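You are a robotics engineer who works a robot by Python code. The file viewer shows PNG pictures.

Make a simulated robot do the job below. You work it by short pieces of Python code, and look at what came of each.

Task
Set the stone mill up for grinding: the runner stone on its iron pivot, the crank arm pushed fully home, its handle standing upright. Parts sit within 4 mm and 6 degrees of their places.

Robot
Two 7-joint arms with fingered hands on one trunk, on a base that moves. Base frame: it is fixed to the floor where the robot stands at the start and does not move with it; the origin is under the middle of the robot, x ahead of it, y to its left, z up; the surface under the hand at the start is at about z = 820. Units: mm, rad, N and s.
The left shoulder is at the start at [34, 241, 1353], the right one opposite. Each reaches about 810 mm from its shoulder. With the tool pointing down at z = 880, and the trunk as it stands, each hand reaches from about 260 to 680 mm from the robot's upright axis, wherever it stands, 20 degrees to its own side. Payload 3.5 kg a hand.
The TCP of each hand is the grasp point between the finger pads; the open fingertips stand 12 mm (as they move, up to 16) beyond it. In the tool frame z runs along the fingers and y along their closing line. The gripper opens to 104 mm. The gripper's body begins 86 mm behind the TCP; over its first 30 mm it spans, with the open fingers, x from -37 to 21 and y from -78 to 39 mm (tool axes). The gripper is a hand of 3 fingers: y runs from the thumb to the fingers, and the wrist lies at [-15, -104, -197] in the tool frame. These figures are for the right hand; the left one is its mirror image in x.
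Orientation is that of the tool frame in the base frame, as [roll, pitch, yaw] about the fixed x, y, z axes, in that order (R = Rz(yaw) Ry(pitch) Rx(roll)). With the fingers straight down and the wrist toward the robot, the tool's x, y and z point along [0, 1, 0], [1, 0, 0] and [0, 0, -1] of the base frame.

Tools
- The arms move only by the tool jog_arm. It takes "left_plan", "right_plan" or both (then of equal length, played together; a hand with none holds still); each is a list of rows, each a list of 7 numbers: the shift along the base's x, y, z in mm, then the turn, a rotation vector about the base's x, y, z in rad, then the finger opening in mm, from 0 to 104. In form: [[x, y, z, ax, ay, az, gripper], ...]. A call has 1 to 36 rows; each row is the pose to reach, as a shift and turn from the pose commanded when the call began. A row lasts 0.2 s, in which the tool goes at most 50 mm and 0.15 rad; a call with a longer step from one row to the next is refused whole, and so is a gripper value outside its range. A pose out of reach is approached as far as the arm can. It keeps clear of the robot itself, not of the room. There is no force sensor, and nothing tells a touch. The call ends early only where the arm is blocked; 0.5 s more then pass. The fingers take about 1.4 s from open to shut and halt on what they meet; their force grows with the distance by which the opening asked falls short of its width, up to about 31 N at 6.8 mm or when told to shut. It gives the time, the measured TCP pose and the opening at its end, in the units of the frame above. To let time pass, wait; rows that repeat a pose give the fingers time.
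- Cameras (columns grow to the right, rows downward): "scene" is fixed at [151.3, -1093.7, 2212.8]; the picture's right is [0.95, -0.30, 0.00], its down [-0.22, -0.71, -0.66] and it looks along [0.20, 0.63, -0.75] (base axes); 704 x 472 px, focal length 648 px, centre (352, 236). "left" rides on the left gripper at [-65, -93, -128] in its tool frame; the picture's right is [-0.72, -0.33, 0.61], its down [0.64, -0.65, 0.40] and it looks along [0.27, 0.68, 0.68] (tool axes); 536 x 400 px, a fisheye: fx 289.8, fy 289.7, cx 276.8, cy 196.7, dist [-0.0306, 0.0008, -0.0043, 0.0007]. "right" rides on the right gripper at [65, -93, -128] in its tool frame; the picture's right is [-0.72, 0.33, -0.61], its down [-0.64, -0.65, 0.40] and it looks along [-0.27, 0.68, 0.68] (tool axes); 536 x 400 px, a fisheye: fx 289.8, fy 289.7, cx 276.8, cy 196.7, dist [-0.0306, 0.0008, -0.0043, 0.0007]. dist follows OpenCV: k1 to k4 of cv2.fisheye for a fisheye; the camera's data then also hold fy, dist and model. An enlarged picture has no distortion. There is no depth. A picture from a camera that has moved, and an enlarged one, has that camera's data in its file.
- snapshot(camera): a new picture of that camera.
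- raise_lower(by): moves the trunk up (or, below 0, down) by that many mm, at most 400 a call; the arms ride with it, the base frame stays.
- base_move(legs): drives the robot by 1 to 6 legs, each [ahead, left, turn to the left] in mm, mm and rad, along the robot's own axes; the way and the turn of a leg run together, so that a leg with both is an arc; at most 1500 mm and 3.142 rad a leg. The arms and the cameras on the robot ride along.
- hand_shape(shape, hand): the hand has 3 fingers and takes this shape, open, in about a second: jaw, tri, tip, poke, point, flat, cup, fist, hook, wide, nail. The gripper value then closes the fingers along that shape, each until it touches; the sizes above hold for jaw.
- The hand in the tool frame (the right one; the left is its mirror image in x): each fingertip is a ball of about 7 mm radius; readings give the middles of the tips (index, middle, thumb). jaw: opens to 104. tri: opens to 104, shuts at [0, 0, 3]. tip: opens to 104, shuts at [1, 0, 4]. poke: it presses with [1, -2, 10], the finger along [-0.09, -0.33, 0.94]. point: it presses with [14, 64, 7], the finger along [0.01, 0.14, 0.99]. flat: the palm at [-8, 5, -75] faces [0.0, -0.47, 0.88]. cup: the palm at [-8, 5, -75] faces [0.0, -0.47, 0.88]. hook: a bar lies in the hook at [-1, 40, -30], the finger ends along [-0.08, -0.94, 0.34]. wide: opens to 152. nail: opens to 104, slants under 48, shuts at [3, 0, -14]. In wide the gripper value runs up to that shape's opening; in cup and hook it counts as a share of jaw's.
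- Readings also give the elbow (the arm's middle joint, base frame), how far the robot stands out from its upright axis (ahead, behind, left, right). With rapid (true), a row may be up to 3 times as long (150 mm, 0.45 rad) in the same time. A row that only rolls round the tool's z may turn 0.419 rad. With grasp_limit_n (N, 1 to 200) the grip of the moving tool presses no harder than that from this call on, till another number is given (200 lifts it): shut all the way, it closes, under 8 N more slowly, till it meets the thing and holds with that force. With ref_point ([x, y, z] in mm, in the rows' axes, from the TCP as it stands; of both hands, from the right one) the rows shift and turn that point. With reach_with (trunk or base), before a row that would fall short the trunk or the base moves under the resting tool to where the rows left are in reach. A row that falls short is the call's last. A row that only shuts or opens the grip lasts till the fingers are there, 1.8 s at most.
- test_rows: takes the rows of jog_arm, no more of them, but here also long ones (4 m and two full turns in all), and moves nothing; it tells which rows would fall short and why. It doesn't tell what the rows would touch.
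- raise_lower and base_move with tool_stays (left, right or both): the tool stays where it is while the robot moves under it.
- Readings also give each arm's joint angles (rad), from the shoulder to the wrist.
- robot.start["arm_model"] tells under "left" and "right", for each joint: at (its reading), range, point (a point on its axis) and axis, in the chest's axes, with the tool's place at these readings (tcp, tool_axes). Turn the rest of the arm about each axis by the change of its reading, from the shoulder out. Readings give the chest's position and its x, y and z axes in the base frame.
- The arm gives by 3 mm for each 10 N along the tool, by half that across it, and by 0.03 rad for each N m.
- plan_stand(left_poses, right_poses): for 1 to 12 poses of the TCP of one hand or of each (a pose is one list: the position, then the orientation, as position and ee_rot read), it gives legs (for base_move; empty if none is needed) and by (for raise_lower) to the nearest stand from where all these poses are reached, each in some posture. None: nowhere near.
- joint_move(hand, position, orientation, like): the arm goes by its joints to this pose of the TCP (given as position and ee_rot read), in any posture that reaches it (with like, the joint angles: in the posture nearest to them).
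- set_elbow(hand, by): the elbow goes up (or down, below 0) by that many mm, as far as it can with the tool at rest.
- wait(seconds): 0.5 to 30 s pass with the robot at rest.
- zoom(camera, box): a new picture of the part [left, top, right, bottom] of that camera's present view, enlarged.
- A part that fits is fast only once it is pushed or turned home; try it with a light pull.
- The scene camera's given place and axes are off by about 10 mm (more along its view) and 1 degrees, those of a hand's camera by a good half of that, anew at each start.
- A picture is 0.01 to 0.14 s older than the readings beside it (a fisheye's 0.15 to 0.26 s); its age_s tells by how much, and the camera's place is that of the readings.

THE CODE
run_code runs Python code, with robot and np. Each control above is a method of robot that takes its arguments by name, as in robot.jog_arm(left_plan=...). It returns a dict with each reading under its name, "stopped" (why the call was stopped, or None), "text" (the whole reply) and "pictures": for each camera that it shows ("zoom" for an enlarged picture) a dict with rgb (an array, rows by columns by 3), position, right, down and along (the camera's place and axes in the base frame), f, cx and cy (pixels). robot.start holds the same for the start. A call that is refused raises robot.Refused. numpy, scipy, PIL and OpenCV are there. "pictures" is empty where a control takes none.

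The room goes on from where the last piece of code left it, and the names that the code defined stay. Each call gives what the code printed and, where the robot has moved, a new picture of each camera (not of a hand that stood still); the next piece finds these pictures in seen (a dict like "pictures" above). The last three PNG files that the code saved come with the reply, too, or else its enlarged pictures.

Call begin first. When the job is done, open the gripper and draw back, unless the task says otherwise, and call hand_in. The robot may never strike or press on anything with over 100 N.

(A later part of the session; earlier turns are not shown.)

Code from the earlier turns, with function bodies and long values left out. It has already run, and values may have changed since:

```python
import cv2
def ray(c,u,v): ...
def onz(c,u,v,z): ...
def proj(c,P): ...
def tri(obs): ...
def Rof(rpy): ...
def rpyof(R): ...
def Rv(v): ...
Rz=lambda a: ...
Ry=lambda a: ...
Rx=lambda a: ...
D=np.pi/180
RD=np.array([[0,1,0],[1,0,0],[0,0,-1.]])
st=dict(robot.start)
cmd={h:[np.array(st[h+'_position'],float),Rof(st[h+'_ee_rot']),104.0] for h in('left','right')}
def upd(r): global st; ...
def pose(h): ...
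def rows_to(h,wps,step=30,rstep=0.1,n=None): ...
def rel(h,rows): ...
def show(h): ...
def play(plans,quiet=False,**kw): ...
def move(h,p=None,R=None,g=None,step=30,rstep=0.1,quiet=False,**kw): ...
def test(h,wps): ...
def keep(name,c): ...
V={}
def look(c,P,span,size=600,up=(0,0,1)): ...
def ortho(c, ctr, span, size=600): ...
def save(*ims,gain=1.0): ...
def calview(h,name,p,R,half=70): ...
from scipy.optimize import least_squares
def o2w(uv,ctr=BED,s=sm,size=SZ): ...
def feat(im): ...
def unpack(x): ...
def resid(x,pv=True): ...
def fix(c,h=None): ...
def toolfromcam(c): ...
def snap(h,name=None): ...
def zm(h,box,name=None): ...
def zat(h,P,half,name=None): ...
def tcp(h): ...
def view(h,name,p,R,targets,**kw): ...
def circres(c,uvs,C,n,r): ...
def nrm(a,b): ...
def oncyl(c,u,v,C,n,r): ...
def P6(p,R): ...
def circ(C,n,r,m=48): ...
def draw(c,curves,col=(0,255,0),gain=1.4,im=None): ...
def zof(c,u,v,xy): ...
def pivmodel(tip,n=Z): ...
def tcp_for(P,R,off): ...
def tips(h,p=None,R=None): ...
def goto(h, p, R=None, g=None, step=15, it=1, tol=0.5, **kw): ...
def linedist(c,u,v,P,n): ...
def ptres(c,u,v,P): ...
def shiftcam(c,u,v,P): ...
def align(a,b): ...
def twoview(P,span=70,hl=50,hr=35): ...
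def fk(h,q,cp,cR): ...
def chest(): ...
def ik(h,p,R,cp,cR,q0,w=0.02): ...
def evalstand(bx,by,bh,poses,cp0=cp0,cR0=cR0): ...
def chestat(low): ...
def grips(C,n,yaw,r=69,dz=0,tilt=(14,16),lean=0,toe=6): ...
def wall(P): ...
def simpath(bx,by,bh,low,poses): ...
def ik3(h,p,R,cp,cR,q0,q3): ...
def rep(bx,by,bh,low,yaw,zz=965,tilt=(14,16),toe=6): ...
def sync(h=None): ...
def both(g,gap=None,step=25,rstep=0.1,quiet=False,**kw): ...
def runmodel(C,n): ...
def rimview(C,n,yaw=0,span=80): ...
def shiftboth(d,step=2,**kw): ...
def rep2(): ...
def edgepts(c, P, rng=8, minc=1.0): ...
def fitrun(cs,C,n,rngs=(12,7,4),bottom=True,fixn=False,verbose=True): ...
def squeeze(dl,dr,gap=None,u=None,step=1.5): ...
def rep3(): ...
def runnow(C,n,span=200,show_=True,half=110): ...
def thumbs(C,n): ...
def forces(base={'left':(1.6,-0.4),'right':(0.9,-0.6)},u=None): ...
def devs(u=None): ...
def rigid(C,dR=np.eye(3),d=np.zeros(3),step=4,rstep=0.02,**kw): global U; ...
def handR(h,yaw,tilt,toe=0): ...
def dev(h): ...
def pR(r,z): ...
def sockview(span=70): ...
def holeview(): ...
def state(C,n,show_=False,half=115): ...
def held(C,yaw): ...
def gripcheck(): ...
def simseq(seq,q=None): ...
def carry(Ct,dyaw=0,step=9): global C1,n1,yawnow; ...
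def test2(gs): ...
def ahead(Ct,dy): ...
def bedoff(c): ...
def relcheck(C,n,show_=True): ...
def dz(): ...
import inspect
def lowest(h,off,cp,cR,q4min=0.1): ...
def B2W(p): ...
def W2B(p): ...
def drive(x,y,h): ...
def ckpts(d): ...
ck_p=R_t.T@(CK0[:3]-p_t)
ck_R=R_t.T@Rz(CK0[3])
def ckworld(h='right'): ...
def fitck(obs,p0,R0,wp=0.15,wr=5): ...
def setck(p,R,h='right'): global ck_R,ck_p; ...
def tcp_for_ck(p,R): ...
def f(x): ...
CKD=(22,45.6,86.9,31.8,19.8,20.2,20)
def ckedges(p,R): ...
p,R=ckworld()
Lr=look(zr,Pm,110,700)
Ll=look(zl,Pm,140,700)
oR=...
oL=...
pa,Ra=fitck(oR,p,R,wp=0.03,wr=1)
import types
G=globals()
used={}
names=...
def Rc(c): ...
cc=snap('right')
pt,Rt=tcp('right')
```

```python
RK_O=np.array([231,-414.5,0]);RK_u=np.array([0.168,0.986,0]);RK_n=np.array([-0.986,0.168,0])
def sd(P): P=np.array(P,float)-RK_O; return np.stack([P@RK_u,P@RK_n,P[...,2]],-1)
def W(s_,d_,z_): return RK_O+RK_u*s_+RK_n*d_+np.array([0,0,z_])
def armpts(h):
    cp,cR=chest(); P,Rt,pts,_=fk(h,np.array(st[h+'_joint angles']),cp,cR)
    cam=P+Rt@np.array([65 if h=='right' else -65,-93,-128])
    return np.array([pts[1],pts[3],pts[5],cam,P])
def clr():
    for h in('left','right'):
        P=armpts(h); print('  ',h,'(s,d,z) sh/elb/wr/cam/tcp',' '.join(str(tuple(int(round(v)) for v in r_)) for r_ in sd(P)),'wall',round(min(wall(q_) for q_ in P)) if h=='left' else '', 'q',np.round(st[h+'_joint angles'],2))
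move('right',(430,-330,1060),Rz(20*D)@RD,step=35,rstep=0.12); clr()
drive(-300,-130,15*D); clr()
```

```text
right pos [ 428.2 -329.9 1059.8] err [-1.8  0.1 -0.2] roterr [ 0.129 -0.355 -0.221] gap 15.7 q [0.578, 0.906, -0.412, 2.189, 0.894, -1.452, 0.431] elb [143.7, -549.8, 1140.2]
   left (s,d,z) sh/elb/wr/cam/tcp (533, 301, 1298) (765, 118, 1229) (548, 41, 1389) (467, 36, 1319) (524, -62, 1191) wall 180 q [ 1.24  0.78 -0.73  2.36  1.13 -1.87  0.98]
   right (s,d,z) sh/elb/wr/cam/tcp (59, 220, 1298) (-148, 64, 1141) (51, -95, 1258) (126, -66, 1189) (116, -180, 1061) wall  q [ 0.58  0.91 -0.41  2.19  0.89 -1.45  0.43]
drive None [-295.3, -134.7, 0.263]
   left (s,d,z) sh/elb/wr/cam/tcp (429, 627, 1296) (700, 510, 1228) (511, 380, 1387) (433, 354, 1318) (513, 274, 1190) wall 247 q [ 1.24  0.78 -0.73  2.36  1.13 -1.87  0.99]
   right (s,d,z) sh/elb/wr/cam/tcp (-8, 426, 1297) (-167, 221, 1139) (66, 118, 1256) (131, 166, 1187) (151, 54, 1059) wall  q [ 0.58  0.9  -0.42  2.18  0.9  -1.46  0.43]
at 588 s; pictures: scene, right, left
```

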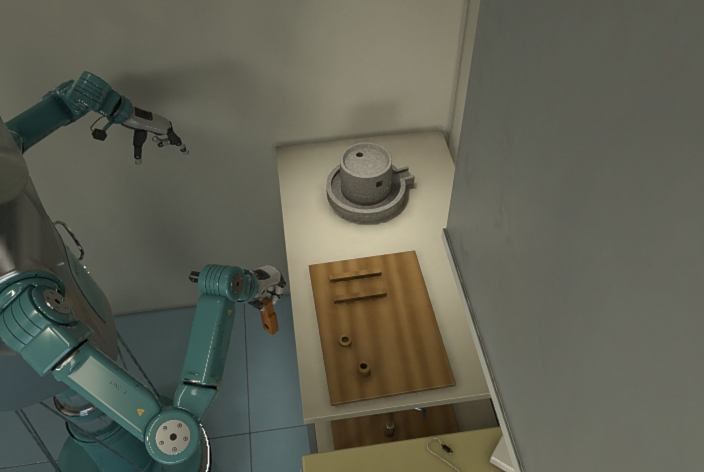

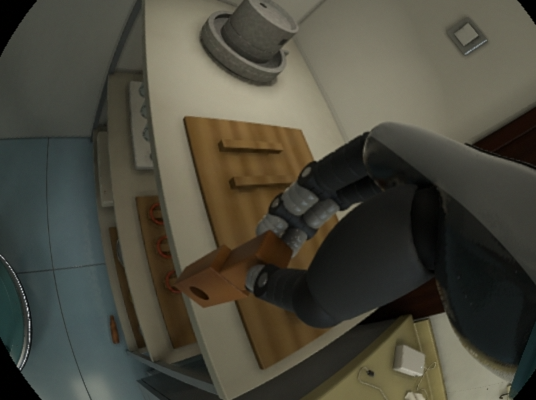

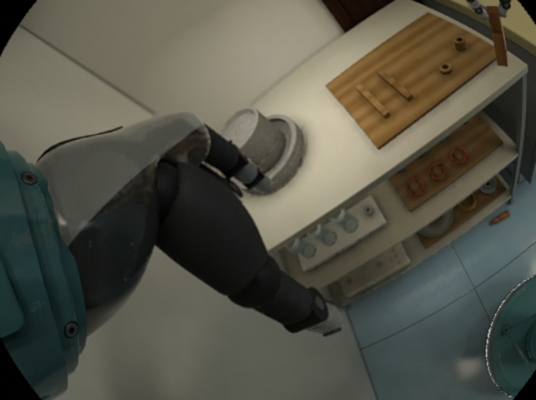

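```python
move('right',W(10,190,1000),Rz(20*D)@RD,step=35,quiet=True)
move('right',W(-20,230,780),Rz(20*D)@RD,step=35); clr()
for i in range(5):
    lo=st['trunk travel left (down, up)'][0]
    if lo>-1: break
    upd(robot.raise_lower(by=max(-100,lo))); sync(); print(st['stopped'],st['chest position']); clr()
    if st['stopped'] or wall(np.array(st['left_elbow']))<110: break
print(st['trunk travel left (down, up)'])
```

```text
right pos [  75.  -344.8  807.5] err [74.14 50.78 27.5 ] roterr [0.122 0.152 6.654] gap 8.0 q [-0.422, 0.869, -0.274, 2.063, 0.237, -0.696, 0.562] elb [-198.8, -583.3, 1107.9]
   left (s,d,z) sh/elb/wr/cam/tcp (430, 625, 1297) (701, 508, 1229) (511, 378, 1388) (434, 352, 1319) (515, 273, 1190) wall 246 q [ 1.24  0.78 -0.73  2.36  1.13 -1.87  0.99]
   right (s,d,z) sh/elb/wr/cam/tcp (-7, 424, 1297) (-241, 393, 1107) (-31, 239, 1004) (40, 278, 934) (42, 165, 806) wall  q [-0.42  0.87 -0.27  2.06  0.24 -0.7   0.56]
None [-248.2, -117.8, 1199.1]
   left (s,d,z) sh/elb/wr/cam/tcp (439, 605, 1196) (707, 485, 1120) (510, 380, 1289) (433, 354, 1219) (513, 274, 1091) wall 241 q [ 1.27  0.75 -0.66  2.44  1.15 -1.95  1.04]
   right (s,d,z) sh/elb/wr/cam/tcp (2, 404, 1196) (-232, 411, 1003) (-32, 242, 904) (39, 280, 835) (41, 167, 707) wall  q [-0.49  0.78 -0.15  2.11  0.25 -0.69  0.44]
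None [-214.8, -110.2, 1098.9]
   left (s,d,z) sh/elb/wr/cam/tcp (452, 573, 1094) (719, 457, 1012) (515, 364, 1180) (437, 341, 1111) (516, 265, 979) wall 228 q [ 1.34  0.76 -0.64  2.52  1.2  -1.99  1.1 ]
   right (s,d,z) sh/elb/wr/cam/tcp (15, 373, 1094) (-219, 423, 909) (-35, 242, 803) (37, 280, 734) (39, 166, 606) wall  q [-0.55  0.69 -0.04  2.17  0.25 -0.65  0.33]
None [-172.8, -97.7, 999.0]
   left (s,d,z) sh/elb/wr/cam/tcp (471, 535, 992) (735, 429, 889) (538, 317, 1053) (457, 301, 986) (528, 241, 843) wall 212 q [ 1.36  0.76 -0.65  2.51  1.22 -1.98  1.11]
   right (s,d,z) sh/elb/wr/cam/tcp (34, 334, 992) (-202, 428, 826) (-33, 241, 704) (38, 279, 634) (41, 165, 506) wall  q [-0.6   0.61  0.04  2.22  0.25 -0.58  0.25]
None [-129.8, -85.6, 906.7]
   left (s,d,z) sh/elb/wr/cam/tcp (490, 495, 897) (749, 403, 771) (559, 272, 929) (474, 264, 866) (537, 222, 712) wall 198 q [ 1.38  0.77 -0.66  2.51  1.23 -1.97  1.12]
   right (s,d,z) sh/elb/wr/cam/tcp (52, 295, 897) (-184, 424, 759) (-33, 241, 611) (39, 279, 542) (41, 165, 414) wall  q [-0.62  0.56  0.09  2.25  0.22 -0.47  0.2 ]
[0.0, 754.0]
at 598 s; pictures: scene, right, left
```

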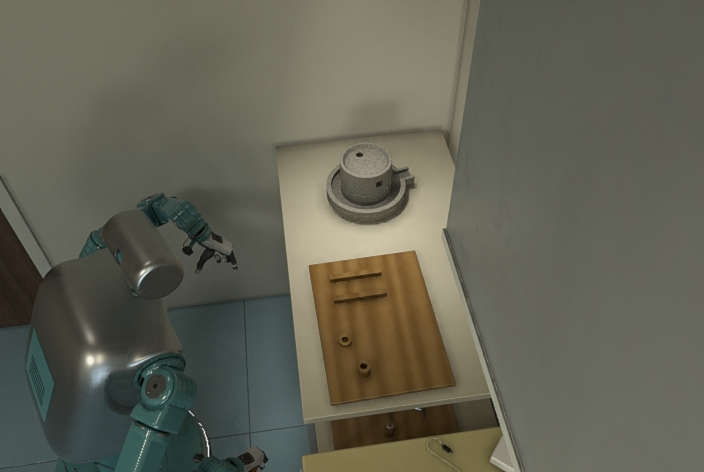

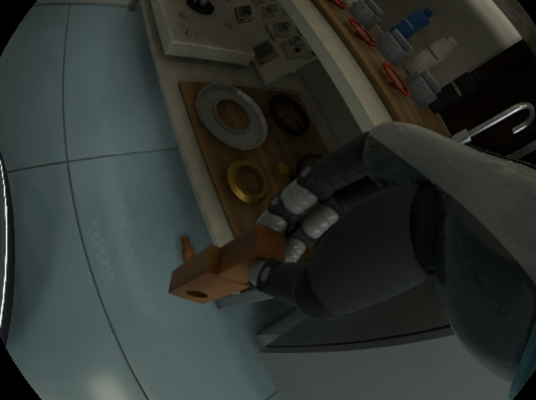

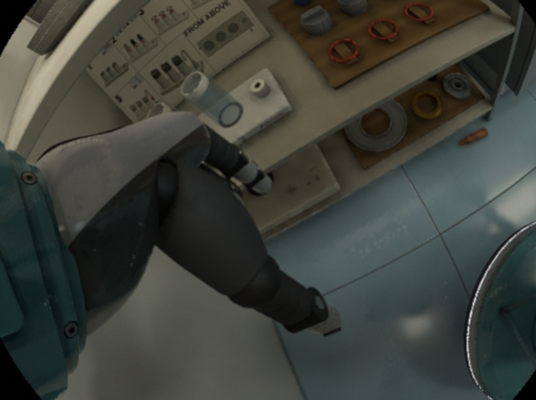

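```python
print(st['right_finger_gap'],st['right_fingertips'])
zz=zm('right',[150,200,330,330]); save(V['ckref'],zz,gain=1.6)
p,R=ckworld(); Pm=p-R[:,0]*50
zl=zat('left',Pm,40); save(look(zl,Pm,160,700),gain=1.7)
print([k for k in st.keys()])
```

```text
8.4 [[8.5, 16.9, 5.0], [-9.0, 7.4, 2.9], [-0.4, -9.7, 2.4]]
['stopped', 'text', 'time', 'left_position', 'left_ee_rot', 'left_finger_gap', 'left_shape', 'left_fingertips', 'left_joint angles', 'left_elbow', 'right_position', 'right_ee_rot', 'right_finger_gap', 'right_shape', 'right_fingertips', 'right_joint angles', 'right_elbow', 'trunk travel left (down, up)', 'robot x, y, heading', 'stands out', 'chest position', 'chest axes', 'pictures', 'arm_model', 'right hand out of reach, approached as far as the arm can', "right joints allow a turn about the tool's z of", "left joints allow a turn about the tool's z of", 'stopped in row 9 (left hand)', 'the left hand was carried 10.0 mm aside', 'the left hand was carried 26.0 mm aside', 'the left hand was carried 21.0 mm aside']
at 598 s; pictures: o109.png, o110.png
```

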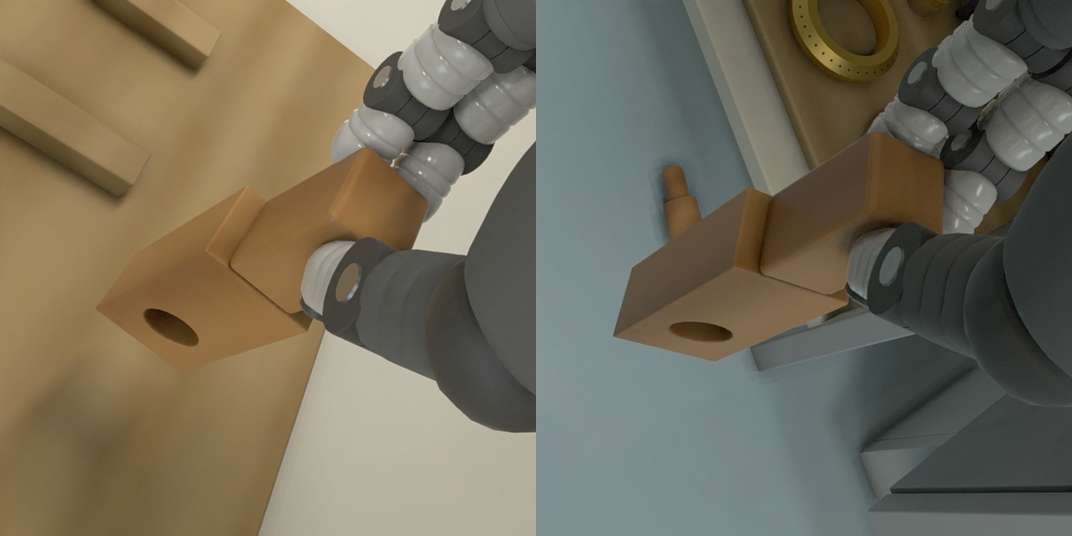

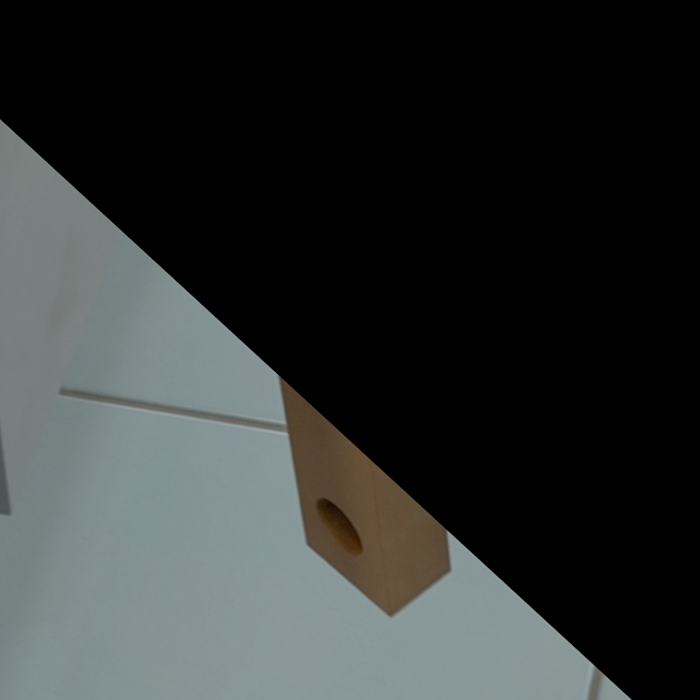

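```python
p,R=ckworld(); Pm=p-R[:,0]*35
zr=zat('right',Pm,90,'k10'); Lr=look(zr,Pm,110,800); save(Lr,gain=1.8)
```

```text
at 598 s; pictures: o111.png
```

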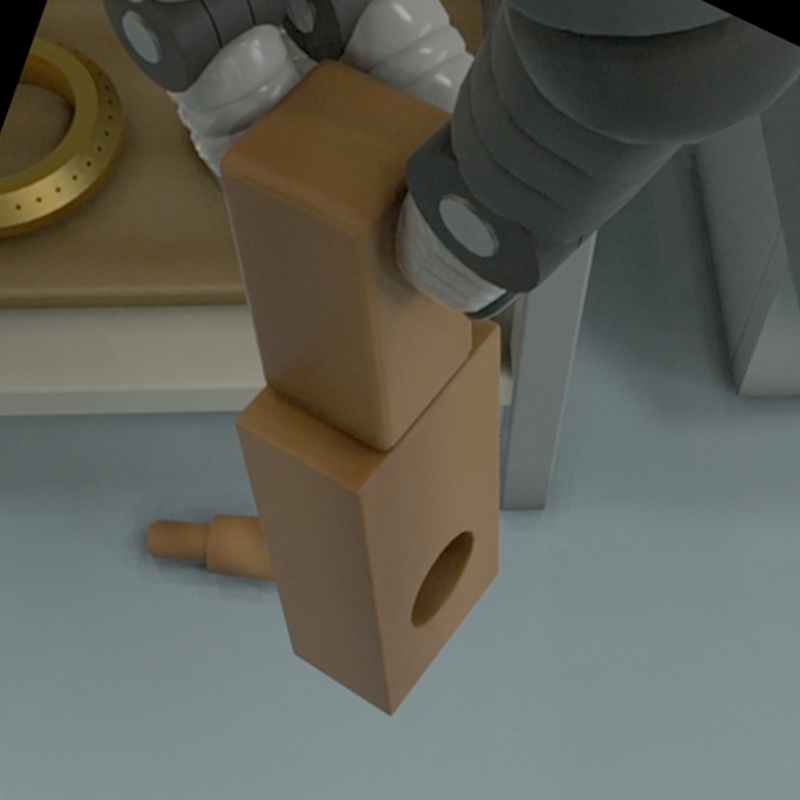

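```python
oR=[(Lr,'tRb',218,159),(Lr,'tLb',329,56),(Lr,'tRt',357,232),(Lr,'sRb',235,424),(Lr,'sRt',360,493),(Lr,'sLt',500,326),(Lr,'eRb',293,652),(Lr,'eRt',391,716),(Lr,'eLt',498,571),(Lr,'ht',442.5,579)]
pa,Ra=fitck(oR,p,R,wp=0.01,wr=0.3); setck(pa,Ra); print(ck_p.round(1),ck_R.round(3))
def cktips():
    for t in st['right_fingertips']: print('   tip in crank frame',(ck_R.T@(np.array(t)-ck_p)).round(1))
cktips()
r0=zm('right',[150,200,330,330]); upd(robot.wait(seconds=8)); r1=zm('right',[150,200,330,330]); print(st['right_finger_gap'],st['right_fingertips'])
df=np.abs(r0['rgb'].astype(int)-r1['rgb'].astype(int)).clip(0,60)*4
save(r1,df.astype(np.uint8),gain=1.5)
```

```text
fit shift [-4.3  2.9  0.1] rot [-0.4  3.8 20.2] res 0.45
[ 5.8 -5.  81.9] [[ 0.002 -0.953 -0.303]
 [-0.087  0.302 -0.949]
 [ 0.996  0.028 -0.082]]
   tip in crank frame [-78.5   1.8 -15.3]
   tip in crank frame [-79.8  15.6  -0.8]
   tip in crank frame [-78.8   2.2  12.9]
8.4 [[8.5, 16.9, 5.0], [-9.0, 7.4, 2.9], [-0.4, -9.7, 2.4]]
at 606 s; pictures: scene, o112.png
```

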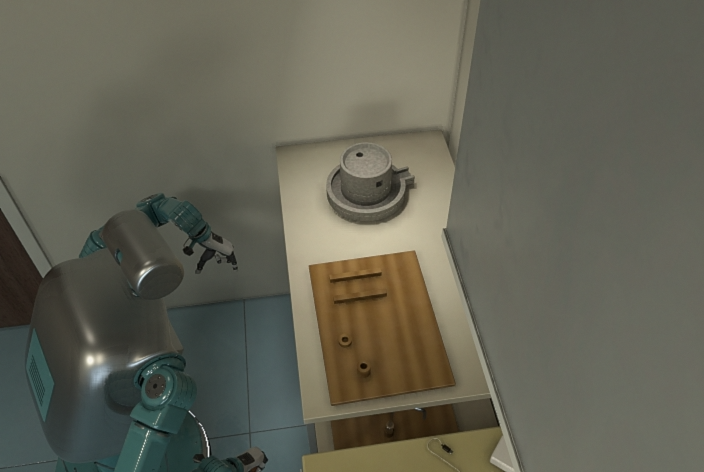

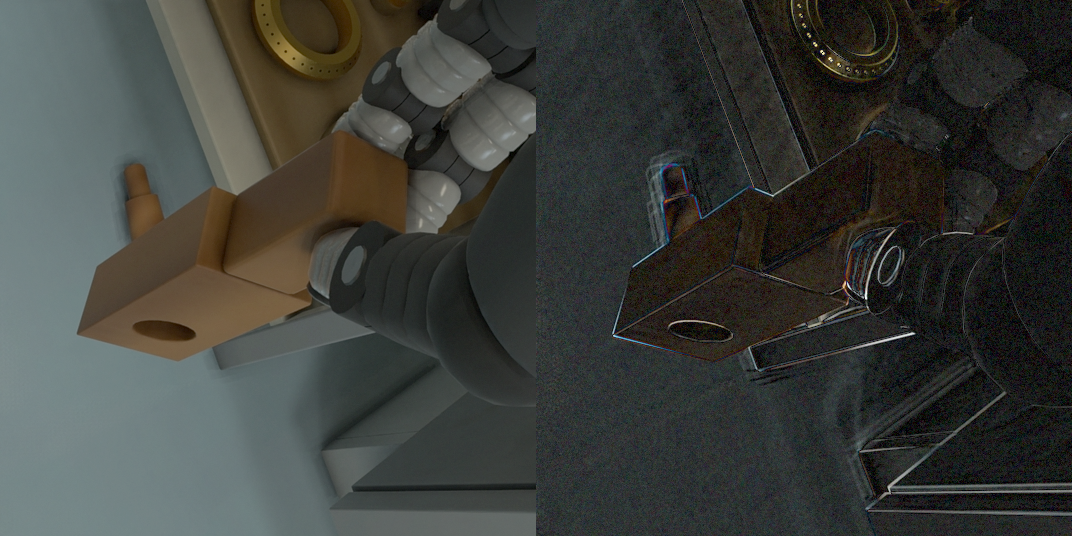

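```python
def play(plans,quiet=False,**kw):
    N=max(len(v) for v in plans.values())
    plans={h:v+[v[-1]]*(N-len(v)) for h,v in plans.items()}
    for i in range(0,N,36):
        args={h+'_plan':rel(h,v[i:i+36]) for h,v in plans.items()}
        r=upd(robot.jog_arm(**args,**kw))
        for h,v in plans.items(): cmd[h]=list(v[i:i+36][-1])
        short=[k+' '+str(r[k]) for k in r if 'out of reach' in k or 'short' in k]
        if r['stopped'] or short:
            print('STOPPED',r['stopped'],short)
            upd(robot.wait(seconds=0.5))
            for h in plans: show(h); sync(h)
            r['stopped']=r['stopped'] or 'short'
            return r
    if not quiet:
        for h in plans: show(h)
    return r
R0ck=np.array([[0,0,-1],[0,-1,0],[-1,0,0.]])
def ckR(gam,th,psi=0): return Rz(gam*D)@Ry(th*D)@Rx(psi*D)@R0ck
def tip2tcp(P,Rk,loc=(22,0,0)):
    return tcp_for_ck(np.array(P,float)-Rk@np.array(loc,float),Rk)
def cklow(p,R):
    P=ckpts(CKD); return {k:(p+R@P[k]).round(1) for k in('eLt','eRt','eLb','eRb')}
def wristof(pt,Rt): return pt+Rt@np.array([-15,-104,-197.])
sh=armpts('right')[0]; print('shoulder',sh)
for gam,psi in((-10,0),(-10,3.5),(-10,-3.5),(125,0)):
    pt,Rt=tip2tcp([sh[0],sh[1],5],ckR(gam,23,psi)); w=wristof(pt,Rt); print(gam,psi,'wrist',w.round(1),'dist',np.linalg.norm(w-sh).round(1))
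for gam in (60,125):
    wps=[tip2tcp([sh[0]+60,sh[1]-40,200],ckR(gam/2+10,23)),tip2tcp([sh[0]+30,sh[1]-20,60],ckR(gam,23)),tip2tcp([sh[0]+30,sh[1]-20,6],ckR(gam,23)),tip2tcp([sh[0]+30,sh[1]-20,0],ckR(gam,23))]
    test('right',wps)
```

```text
shoulder [ -50.231 -313.237  897.154]
-10 0 wrist [ -46.7 -295.5  321.3] dist 576.1
-10 3.5 wrist [ -49.6 -313.1  321.8] dist 575.3
-10 -3.5 wrist [ -44.2 -277.9  319.8] dist 578.5
125 0 wrist [ -65.3 -323.3  321.3] dist 576.1
right hand would fall short: row 3, 4 (row 3: the arm would meet the robot's body; short by 23.0 mm and 0.0 rad; no clear posture reaches the last pose from here; with reach_with the robot looks for a place from which the rows are in reach)
right fingertips at the last pose, as now bent (base frame): [[9.0, -288.0, 86.0], [14.0, -306.0, 93.0], [-4.0, -310.0, 98.0]]
every row is in reach
right fingertips at the last pose, as now bent (base frame): [[-48.0, -288.0, 86.0], [-30.0, -292.0, 93.0], [-34.0, -310.0, 98.0]]
at 606 s; pictures: scene
```

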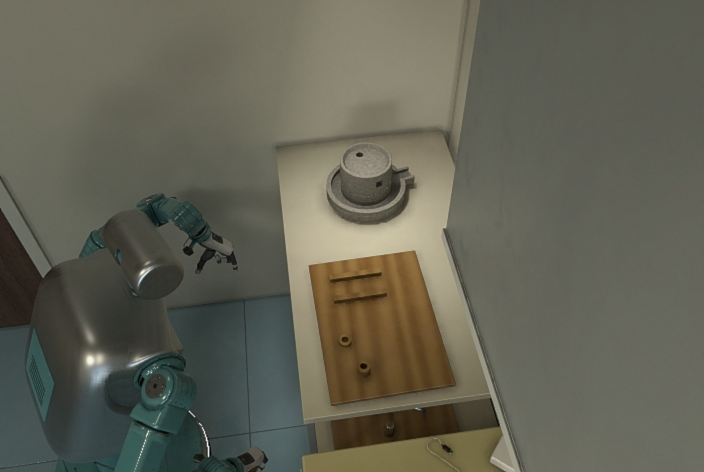

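```python
def cmove(P,Rk,loc=(22,0,0),step=30,rstep=0.1,quiet=True,**kw):
    pt,Rt=tip2tcp(P,Rk,loc); return move('right',pt,Rt,step=step,rstep=rstep,quiet=quiet,**kw)
cmove([sh[0]+70,sh[1]-50,220],ckR(60,23,3.5),rstep=0.12); clr()
cmove([sh[0]+45,sh[1]-20,60],ckR(125,23,3.5),rstep=0.12,quiet=False); clr(); print(st['right_finger_gap'])
# left viewing pose candidates, for the base's final place
bx,by,bh=st['robot x, y, heading']
for pB,yaw in (((400,130,400),-75),((380,150,350),-75),((380,200,330),-75)):
    Rl=Rz(bh+yaw*D)@RD
    r=robot.test_rows(left_plan=rel('left',rows_to('left',[(B2W(pB),Rl,None)],n=1))); print(pB,r['text'][:150])
```

```text
left (s,d,z) sh/elb/wr/cam/tcp (490, 495, 897) (749, 403, 770) (559, 271, 928) (474, 264, 865) (537, 222, 711) wall 198 q [ 1.38  0.77 -0.66  2.51  1.23 -1.97  1.12]
   right (s,d,z) sh/elb/wr/cam/tcp (52, 294, 897) (-162, 366, 695) (15, 218, 536) (53, 284, 462) (45, 195, 316) wall  q [-0.27  0.6  -0.24  1.96  0.17 -0.74  0.04]
right pos [ -15.  -297.8  157.7] err [ 2.439 -1.173  0.89 ] roterr [-0.087  0.34  -0.43 ] gap 6.6 q [0.426, 0.578, -1.281, 1.117, 0.536, -0.236, -0.777] elb [-25.0, -452.9, 631.9]
   left (s,d,z) sh/elb/wr/cam/tcp (490, 495, 897) (749, 403, 770) (559, 271, 928) (474, 264, 865) (537, 222, 711) wall 198 q [ 1.38  0.77 -0.66  2.51  1.23 -1.97  1.12]
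   right (s,d,z) sh/elb/wr/cam/tcp (53, 294, 897) (-80, 244, 630) (41, 243, 377) (-2, 306, 303) (75, 261, 157) wall  q [ 0.43  0.58 -1.28  1.12  0.54 -0.24 -0.78]
6.6
(400, 130, 400) left hand would fall short: row 1 (row 1: joint 4 at its end (1 is at the shoulder); short by 312.0 mm and 1.065 rad; another posture of the arm reach
(380, 150, 350) left hand would fall short: row 1 (row 1: joint 4 at its end (1 is at the shoulder); short by 368.0 mm and 1.082 rad; another posture of the arm reach
(380, 200, 330) left hand would fall short: row 1 (row 1: joint 4 at its end (1 is at the shoulder); short by 387.0 mm and 1.082 rad; another posture of the arm reach
at 610 s; pictures: scene, right
```

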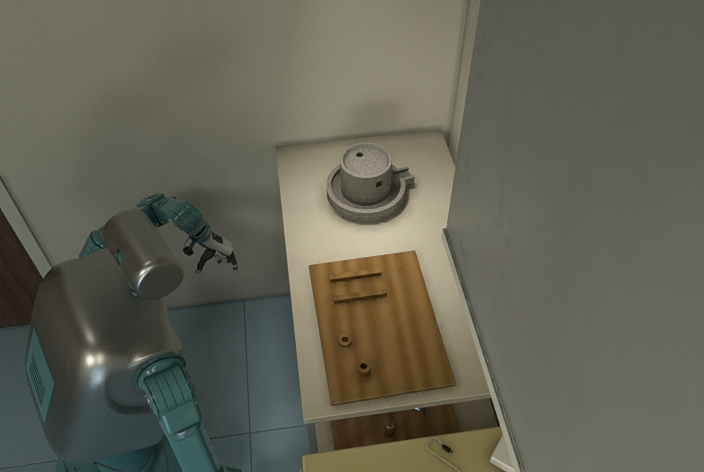

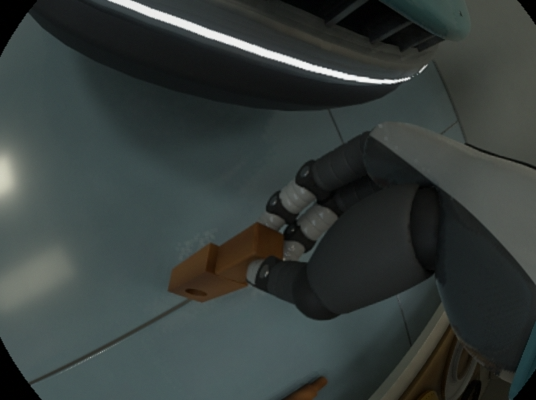

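```python
r2=zm('right',[150,200,330,330]); print(st['right_fingertips'])
save(r1,r2,gain=1.6)
for wps in ([(B2W((440,260,600)),Rz(bh-15*D)@RD),(B2W((400,220,420)),Rz(bh-40*D)@RD),(B2W((390,170,350)),Rz(bh-75*D)@RD)],):
    r=robot.test_rows(left_plan=rel('left',rows_to('left',wps,n=2))); print(r['text'][:400])
```

```text
[[8.9, 16.5, 5.1], [-8.7, 4.4, 3.0], [1.8, -10.1, 1.8]]
left hand would fall short: row 1, 2, 3, 4, 5, 6 (row 1: joint 4 at its end (1 is at the shoulder); short by 70.0 mm and 0.14 rad; another posture of the arm reaches the last pose; with reach_with the robot looks for a place from which the rows are in reach)
left fingertips at the last pose, as now bent (base frame): [[64.0, 83.0, 345.0], [43.0, 138.0, 395.0], [10.0, 179.0, 346.0]]
at 610 s; pictures: scene, o113.png
```

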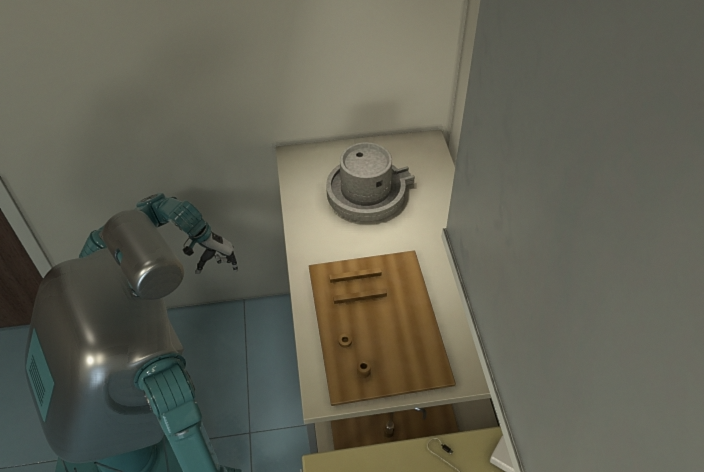

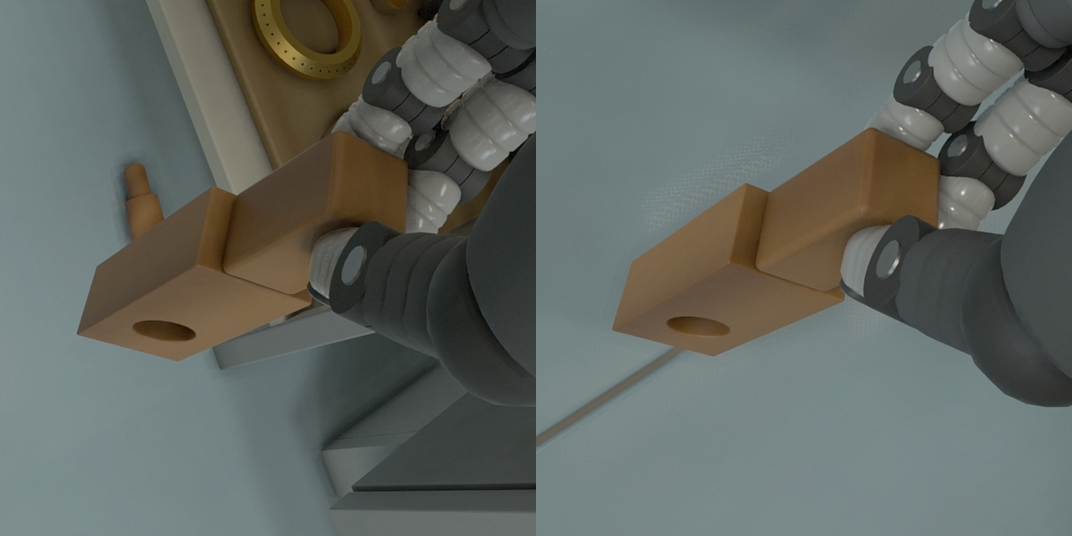

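```python
print(W2B(cmd['left'][0]), rpyof(Rz(-bh)@cmd['left'][1]))
cands={'a':[((450,200,715),-50),((460,200,600),-70),((430,200,450),-75),((390,170,350),-75)],
'b':[((500,200,715),-30),((500,200,600),-60),((430,200,450),-75),((390,170,350),-75)]}
for k,w in cands.items():
    wps=[(B2W(p_),Rz(bh+y_*D)@RD) for p_,y_ in w]
    r=robot.test_rows(left_plan=rel('left',rows_to('left',wps,n=2))); print(k,r['text'][:300])
    cp,cR=chest(); q=np.array(st['left_joint angles'])
    for p_,R_ in wps:
        q,e,pts=ik('left',p_,R_,cp,cR,q); print('   ',round(e),sd(p_).round(),'elb',sd(pts[3]).round(),'wr',sd(pts[5]).round(),'wall',round(wall(pts[3])))
```

```text
[458.736 172.991 713.036] [-2.859  0.073  1.326]
a left hand would fall short: row 1, 2, 3, 4 (row 1: joint 4 at its end (1 is at the shoulder); short by 14.0 mm and 0.314 rad; another posture of the arm reaches the last pose; with reach_with the robot looks for a place from which the rows are in reach)
left fingertips at the last pose, as now bent 
    21 [558. 241. 715.] elb [784. 538. 954.] wr [635. 305. 915.] wall 163
    0 [562. 232. 600.] elb [791. 494. 930.] wr [647. 295. 797.] wall 156
    0 [549. 259. 450.] elb [785. 462. 835.] wr [639. 314. 647.] wall 163
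    0 [505. 283. 350.] elb [748. 473. 740.] wr [595. 338. 547.] wall 200
b left hand would fall short: row 1, 2 (row 1: joint 4 at its end (1 is at the shoulder); short by 17.0 mm and 0.157 rad; another posture of the arm reaches the last pose; with reach_with the robot looks for a place from which the rows are in reach)
left fingertips at the last pose, as now bent (base 
    8 [578. 195. 715.] elb [793. 499. 904.] wr [610. 288. 915.] wall 155
    0 [578. 195. 600.] elb [791. 503. 869.] wr [651. 272. 797.] wall 156
    0 [549. 259. 450.] elb [781. 488. 814.] wr [639. 314. 647.] wall 166
    0 [505. 283. 350.] elb [743. 489. 731.] wr [595. 338. 547.] wall 204
at 610 s; pictures: scene
```

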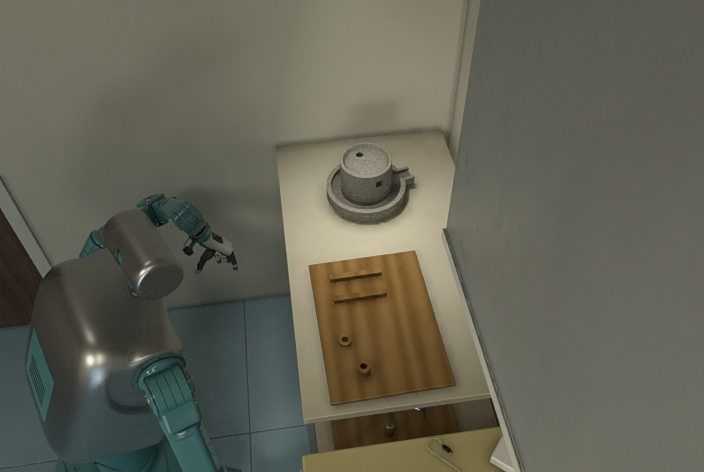

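```python
Rcur=cmd['left'][1]
wps=[(B2W((500,173,690)),Rcur),(B2W((490,180,560)),Rcur),(B2W((440,200,450)),Rz(bh-50*D)@RD),(B2W((390,170,350)),Rz(bh-75*D)@RD)]
r=robot.test_rows(left_plan=rel('left',rows_to('left',wps,n=2))); print(r['text'][:200])
if 'every row' in r['text']:
    for p_,R_ in wps:
        r=move('left',p_,R_,step=35,rstep=0.12,quiet=True); clr()
        if r['stopped']: break
    upd(robot.hand_shape(shape='fist',hand='left'))
    move('left',None,None,g=0,quiet=True)
```

```text
every row is in reach
left fingertips at the last pose, as now bent (base frame): [[64.0, 83.0, 345.0], [43.0, 138.0, 395.0], [10.0, 179.0, 346.0]]
   left (s,d,z) sh/elb/wr/cam/tcp (489, 494, 898) (757, 409, 785) (575, 235, 907) (490, 228, 844) (553, 186, 690) wall 190 q [ 1.44  0.83 -0.82  2.37  1.16 -1.8   1.02]
   right (s,d,z) sh/elb/wr/cam/tcp (52, 294, 898) (-82, 244, 630) (40, 244, 378) (-3, 306, 304) (74, 262, 158) wall  q [ 0.42  0.58 -1.28  1.12  0.53 -0.24 -0.78]
   left (s,d,z) sh/elb/wr/cam/tcp (489, 494, 898) (748, 466, 743) (578, 246, 776) (493, 239, 713) (556, 197, 559) wall 199 q [ 1.13  0.91 -0.99  2.3   0.78 -1.47  0.94]
   right (s,d,z) sh/elb/wr/cam/tcp (52, 293, 898) (-82, 244, 630) (40, 244, 378) (-3, 306, 304) (74, 262, 158) wall  q [ 0.42  0.58 -1.28  1.12  0.53 -0.24 -0.78]
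   left (s,d,z) sh/elb/wr/cam/tcp (489, 494, 898) (752, 551, 759) (612, 337, 645) (535, 361, 576) (554, 249, 448) wall 196 q [ 0.82  1.14 -1.18  2.17  0.5  -0.61  0.35]
   right (s,d,z) sh/elb/wr/cam/tcp (52, 293, 898) (-82, 244, 630) (40, 244, 378) (-3, 306, 304) (74, 262, 158) wall  q [ 0.42  0.58 -1.28  1.12  0.53 -0.24 -0.78]
   left (s,d,z) sh/elb/wr/cam/tcp (489, 494, 898) (736, 500, 723) (595, 336, 545) (535, 390, 475) (505, 281, 347) wall 211 q [ 1.01  0.94 -1.61  1.82  0.78 -0.32 -0.24]
   right (s,d,z) sh/elb/wr/cam/tcp (52, 294, 898) (-82, 244, 630) (40, 244, 378) (-4, 307, 304) (74, 263, 158) wall  q [ 0.42  0.58 -1.28  1.12  0.53 -0.24 -0.78]
at 617 s; pictures: scene, left
```

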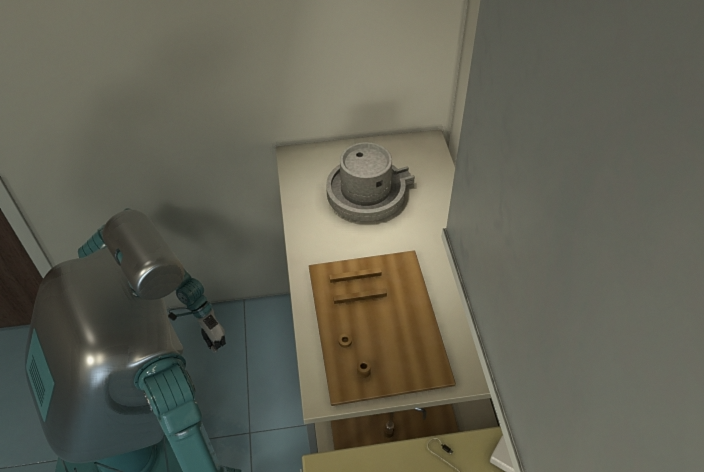

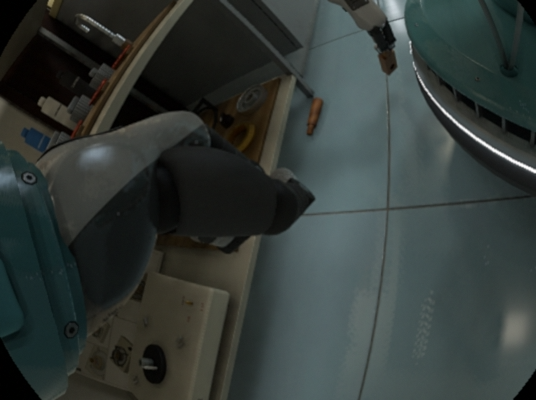

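```python
from scipy import ndimage as ndi
def orange(c):
    im=cv2.GaussianBlur(c['rgb'].astype(np.float32),(0,0),0.8); return (im[...,0]-im[...,2])/(im.sum(-1)+12)
def contour(c,thr=0.07,n=900):
    o=orange(c); pts=[]
    valid=ndi.binary_erosion(c['rgb'].sum(-1)>0,iterations=4)
    for axis in (0,1):
        a_=o[:-1] if axis==0 else o[:,:-1]; b_=o[1:] if axis==0 else o[:,1:]
        m=((a_-thr)*(b_-thr)<0)&(valid[:-1] if axis==0 else valid[:,:-1]); ii,jj=np.nonzero(m); t=(thr-a_[m])/(b_[m]-a_[m])
        pts.append(np.c_[jj+(t if axis==1 else 0),ii+(t if axis==0 else 0)])
    return np.vstack(pts)
def rays(c,uv):
    d=np.array(c['along'])+((uv[:,0]-c['cx'])/c['f'])[:,None]*np.array(c['right'])+((uv[:,1]-c['cy'])/c['f'])[:,None]*np.array(c['down'])
    return d/np.linalg.norm(d,axis=1)[:,None]
def sdbox(Q,ctr,h,r=0.0):
    q=np.abs(Q-ctr)-(np.array(h)-r); return np.linalg.norm(np.maximum(q,0),axis=-1)+np.minimum(q.max(-1),0)-r
def sdck(Q):
    e,s_,t,w,T_,tw,tt=CKD
    return np.minimum(sdbox(Q,np.array([(e-s_)/2,0,0]),[(e+s_)/2,w/2,T_/2],0.5),sdbox(Q,np.array([-(t+s_)/2+2,0,0]),[(t-s_)/2+2,tw/2,tt/2],1.5))
HD=np.array([111,25.5,7.8,11.2,13.0,13.2,5.0])  # length, peg length, peg r, r at shoulder, r mid, r top, fillet
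def sdhd(t,r,hd=None):
    L_,lp,rp,r0,r1,r2,fl=HD if hd is None else hd
    a_=np.maximum(np.maximum(r-rp,-t),np.maximum(t-lp-3,(r-rp+3-t)*0.707))
    rr=np.interp(t,[lp,(lp+L_)/2,L_],[r0,r1,r2]); qx=t-(L_-fl); qr=r-(rr-fl)
    b_=np.hypot(np.maximum(qx,0),np.maximum(qr,0))+np.minimum(np.maximum(qx,qr),0)-fl
    return np.minimum(a_,np.maximum(b_,lp-t))
SS=np.linspace(-65,65,131)
def rayck(o,d,p,R):
    t0=((p-R[:,0]*32-o)@d.T); Q=o+(t0[:,None]+SS)[...,None]*d[:,None,:]
    return sdck((Q-p)@R).min(1)
def rayhd(o,d,p,a_,hd=None):
    t0=((p+a_*55-o)@d.T); Q=o+(t0[:,None]+SS)[...,None]*d[:,None,:]-p
    t=Q@a_; r=np.linalg.norm(Q-t[...,None]*a_,axis=-1); return sdhd(t,r,hd).min(1)
def hdir(yaw,el): return np.array([np.cos(el)*np.cos(yaw),np.cos(el)*np.sin(yaw),np.sin(el)])
def hdedges(p,a_):
    L_,lp,rp,r0,r1,r2,fl=HD
    return [circ(p+a_*t,a_,r) for t,r in((0,rp-3),(3,rp),(lp,rp),(lp,r0),((lp+L_)/2,r1),(L_-fl,r2),(L_,r2-fl))]+[np.array([p,p+a_*L_])]
p0=np.array([237,-270,11.]);a0=np.array([209,-378,13.])-p0;a0/=np.linalg.norm(a0)
data=[]
for cc in (V['A'],V['B'],V['C']):
    uv=contour(cc); d=rays(cc,uv); o=np.array(cc['position']); k=np.abs(rayhd(o,d,p0,a0))<4; data.append((o,d[k][::3]))
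def ff(x):
    a_=hdir(x[3],x[4]); o_=[]
    for i,(o,d) in enumerate(data):
        sft=np.zeros(3) if i==1 else x[12+3*(i//2):15+3*(i//2)]
        o_.append(rayhd(o+sft,d,x[:3],a_,x[5:12]))
    return np.r_[np.concatenate(o_),x[12:]*0.5,(x[2]-11)*3]
sol=least_squares(ff,np.r_[p0,np.arctan2(a0[1],a0[0]),0.02,HD,np.zeros(6)],loss='soft_l1',f_scale=0.3,diff_step=None,x_scale='jac',max_nfev=25)
print(sol.x.round(2),np.std(sol.fun))
HD=sol.x[5:12].copy(); save(draw(V['B'],hdedges(sol.x[:3],hdir(*sol.x[3:5]))))
```

```text
[ 238.31 -270.4    11.02   -1.87    0.05  111.25   26.24    7.84   11.59   13.44   13.69    7.09   -1.46   -0.66   -0.44    2.26    0.54   -0.  ] 0.1845308650879453
at 617 s; pictures: o114.png
```

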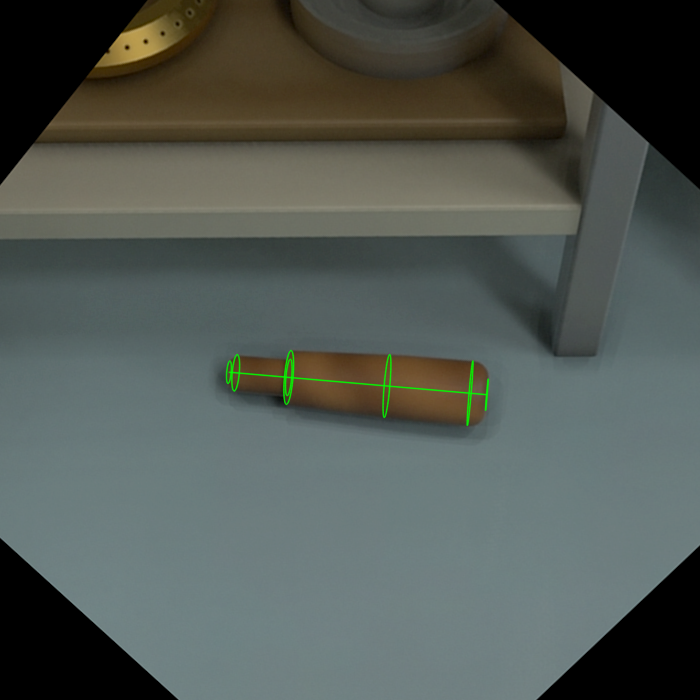

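```python
HD=np.array([111.2,26.0,7.8,11.5,13.3,13.6,7.0])
hp=np.array([238.3,-270.4,11.]); ha=hdir(-1.87,0.035)
def shot(h,P,span,size=640):
    c=snap(h); dist=np.linalg.norm(P-c['position']); z_=zat(h,P,min(195,max(24,290*span*0.62/dist))); return look(z_,P,span,size)
def getck(cR_=None,gate=3.0):
    # refit the crank in the hand from the right camera
    p,R=ckworld(); c=cR_ or shot('right',p-R[:,0]*25,100)
    uv=contour(c); d=rays(c,uv); o=np.array(c['position'])
    k=np.abs(rayck(o,d,p,R))<gate
    k&=rayhd(o,d,hp,ha)>2.0
    # leave out the finger region
    t0=((p-o)@d.T); Q=o+(t0[:,None]+SS)[...,None]*d[:,None,:]; L_=(Q-p)@R; j=sdck(L_).argmin(1); X=L_[np.arange(len(d)),j,0]
    k&=X>-62
    d=d[k][::max(1,k.sum()//250)]
    piv=p-R[:,0]*79
    def ff(x):
        R2=Rv(x[3:])@R; p2=piv+x[:3]+R2[:,0]*79
        return np.r_[rayck(o,d,p2,R2)*0.3,x[:3]*0.5,x[3:]*3]
    so=least_squares(ff,np.zeros(6),loss='soft_l1',f_scale=0.08,x_scale=[1,1,1,.02,.02,.02],max_nfev=20)
    R2=Rv(so.x[3:])@R; p2=piv+so.x[:3]+R2[:,0]*79; old=ck_p.copy(); setck(p2,R2)
    print('ck in hand',ck_p.round(1),'moved',(ck_p-old).round(1),'rot',(R.T@so.x[3:]/D).round(1),'n',len(d),'res',np.median(np.abs(so.fun[:-6]/0.3)).round(2),'gap',st['right_finger_gap'])
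    return c
def fithd(cs,floor=True,gate=5.0,it=2,foot=None,quiet=False):
    global hp,ha,loff
    p,R=ckworld(); x=np.r_[hp,np.arctan2(ha[1],ha[0]),np.arcsin(ha[2]),0,0,0]
    pre=[(np.array(c['position']),rays(c,contour(c)),c.get('who')) for c in cs]
    for i in range(it):
        g=gate if i==0 else 1.5; dat=[]
        for o,d,who in pre:
            o2=o+(x[5:] if who=='left' else 0)
            rh=rayhd(o2,d,x[:3],hdir(*x[3:5])); rk=rayck(o2,d,p,R)
            kh=(np.abs(rh)<g)&(rk>(2.0 if who=='right' or i else 1.0)); kk=(np.abs(rk)<(4 if i==0 else 1.5))&(rh>2.5)&(who=='left')
            dat.append((o,d[kh][::max(1,kh.sum()//160)],d[kk][::max(1,kk.sum()//160)],who))
        def ff(x):
            o_=[]
            for o,dh,dk,who in dat:
                o2=o+(x[5:] if who=='left' else 0)
                if len(dh): o_.append(rayhd(o2,dh,x[:3],hdir(*x[3:5]))*0.3)
                if len(dk): o_.append(rayck(o2,dk,p,R)*0.3)
            pr=[x[5:]*0.1,(x[:3]-hp)*0.005]
            if floor: pr+=[[(x[2]-11.2)*0.15,(x[4]-0.035)*10]]
            return np.concatenate(o_+[np.array(v_,float) for v_ in pr])
        so=least_squares(ff,x,loss='soft_l1',f_scale=0.15,x_scale=[1,1,1,.02,.02,1,1,1],max_nfev=20); x=so.x
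    hp=x[:3].copy(); ha=hdir(*x[3:5]); loff=x[5:].copy()
    if not quiet: print('handle tip',sd(hp).round(1),'top',sd(hp+ha*HD[0]).round(1),'yaw',round(x[3]/D,1),'el',round(x[4]/D,1),'left off',loff.round(1),'n',[(len(a_),len(b_)) for _,a_,b_,_ in dat],'res',(np.median(np.abs(so.fun))/0.3).round(2))
    return x
def overlay(c):
    p,R=ckworld(); c2=dict(c)
    if c.get('who')=='left': c2['position']=np.array(c['position'])+loff
    return draw(c2,hdedges(hp,ha)+ckedges(p,R),gain=1.6)
def observe(P=None,span=200,floor=True,gate=5.0,ck=True,cams=('right','left'),raw=False):
    global LV
    if ck: getck()
    p,R=ckworld()
    if P is None: P=hp+ha*35
    LV=[]
    for h in cams:
        c=shot(h,np.array(P,float),span); c['who']=h; LV.append(c)
    try: fithd(LV,floor=floor,gate=gate)
    except Exception as e: print('fit failed',e)
    print('peg tip in crank frame',(R.T@(hp-p)).round(1),'axis',(R.T@ha).round(2),'| crank end (s,d,z)',sd(p+R[:,0]*22).round(1),'lowest',min(v[2] for v in cklow(p,R).values()))
    save(*[overlay(c) for c in LV])
    if raw: save(*LV,gain=1.7)
loff=np.zeros(3)
import time; t0=time.time()
c=getck(); p,R=ckworld(); save(draw(c,ckedges(p,R),gain=1.6)); cktips()
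observe(P=W(100,120,20),span=400,ck=False,gate=8); print(time.time()-t0)
```

```text
ck in hand [ 6.7 -4.3 81.8] moved [ 1.   0.6 -0.1] rot [0.4 0.4 0.1] n 289 res 0.11 gap 6.5
   tip in crank frame [-77.9   2.4 -14. ]
   tip in crank frame [-79.3  15.2   2.3]
   tip in crank frame [-79.3   0.9  13. ]
handle tip [144.9  13.4  10.7] top [34.4 26.  14.4] yaw -106.2 el 1.9 left off [1.8 4.8 2.9] n [(224, 0), (235, 289)] res 0.25
peg tip in crank frame [ 85.4 242.7  62.3] axis [ 0.26 -0.76  0.6 ] | crank end (s,d,z) [ 41.9 245.6  58.9] lowest 54.2
22.518738269805908
at 617 s; pictures: o115.png, o116.png
```

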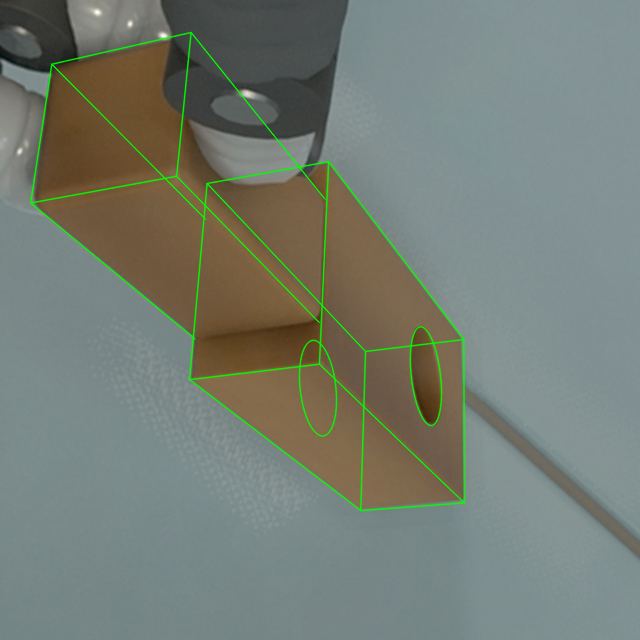

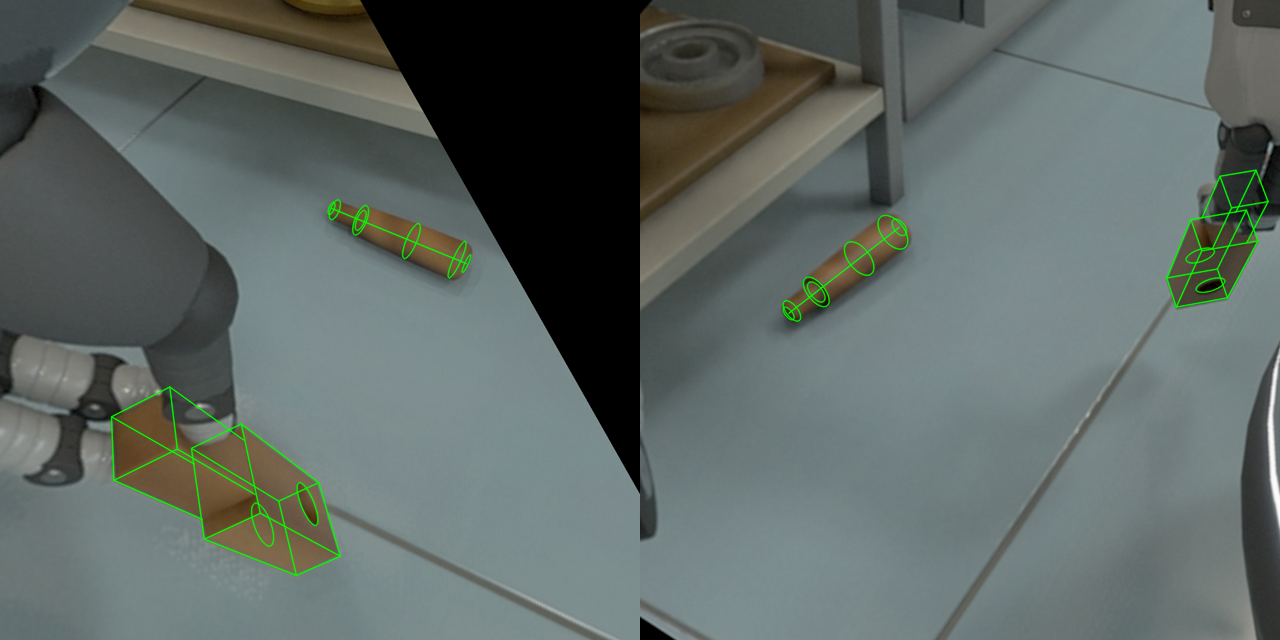

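```python
print('mid shelf corner',sd(tri([(V['sh2'],268,208),(V['sh1'],207,262)])[0]))
cmove(W(80,270,45),ckR(125,23,3.5),step=20); clr()
def drive_sd(ds,dd,dh=0):
    bx,by,bh=st['robot x, y, heading']; t=RK_u*ds+RK_n*dd; drive(bx+t[0],by+t[1],bh+dh*D)
drive_sd(75,-158); clr()
p,R=ckworld(); print(sd(p+R[:,0]*22))
```

```text
mid shelf corner [  4.674   2.215 443.237]
STOPPED None ["right hand out of reach, approached as far as the arm can row 3 (row 3: the arm would meet the robot's body; short by 13.0 mm and 0.0 rad)"]
right pos [ -27.  -266.2  145.1] err [  6.06  -12.763   3.309] roterr [-0.037  0.365 -0.137] gap 6.5 q [0.41, 0.466, -1.241, 1.033, 0.466, -0.262, -0.768] elb [-34.7, -422.8, 616.3]
   left (s,d,z) sh/elb/wr/cam/tcp (489, 494, 898) (736, 499, 723) (595, 336, 545) (535, 390, 476) (505, 281, 348) wall 211 q [ 1.01  0.94 -1.61  1.82  0.78 -0.33 -0.24]
   right (s,d,z) sh/elb/wr/cam/tcp (52, 293, 898) (-55, 260, 616) (70, 260, 366) (26, 323, 292) (103, 279, 146) wall  q [ 0.41  0.47 -1.24  1.03  0.47 -0.26 -0.77]
drive None [-128.4, -84.2, 0.263]
   left (s,d,z) sh/elb/wr/cam/tcp (562, 338, 896) (809, 344, 721) (668, 180, 544) (608, 234, 474) (578, 124, 346) wall 137 q [ 1.01  0.94 -1.61  1.82  0.78 -0.32 -0.24]
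   right (s,d,z) sh/elb/wr/cam/tcp (125, 137, 896) (18, 104, 615) (144, 105, 365) (99, 167, 291) (176, 123, 144) wall  q [ 0.41  0.47 -1.24  1.03  0.47 -0.26 -0.77]
[143.137 109.523  47.449]
at 621 s; pictures: scene, right, left
```

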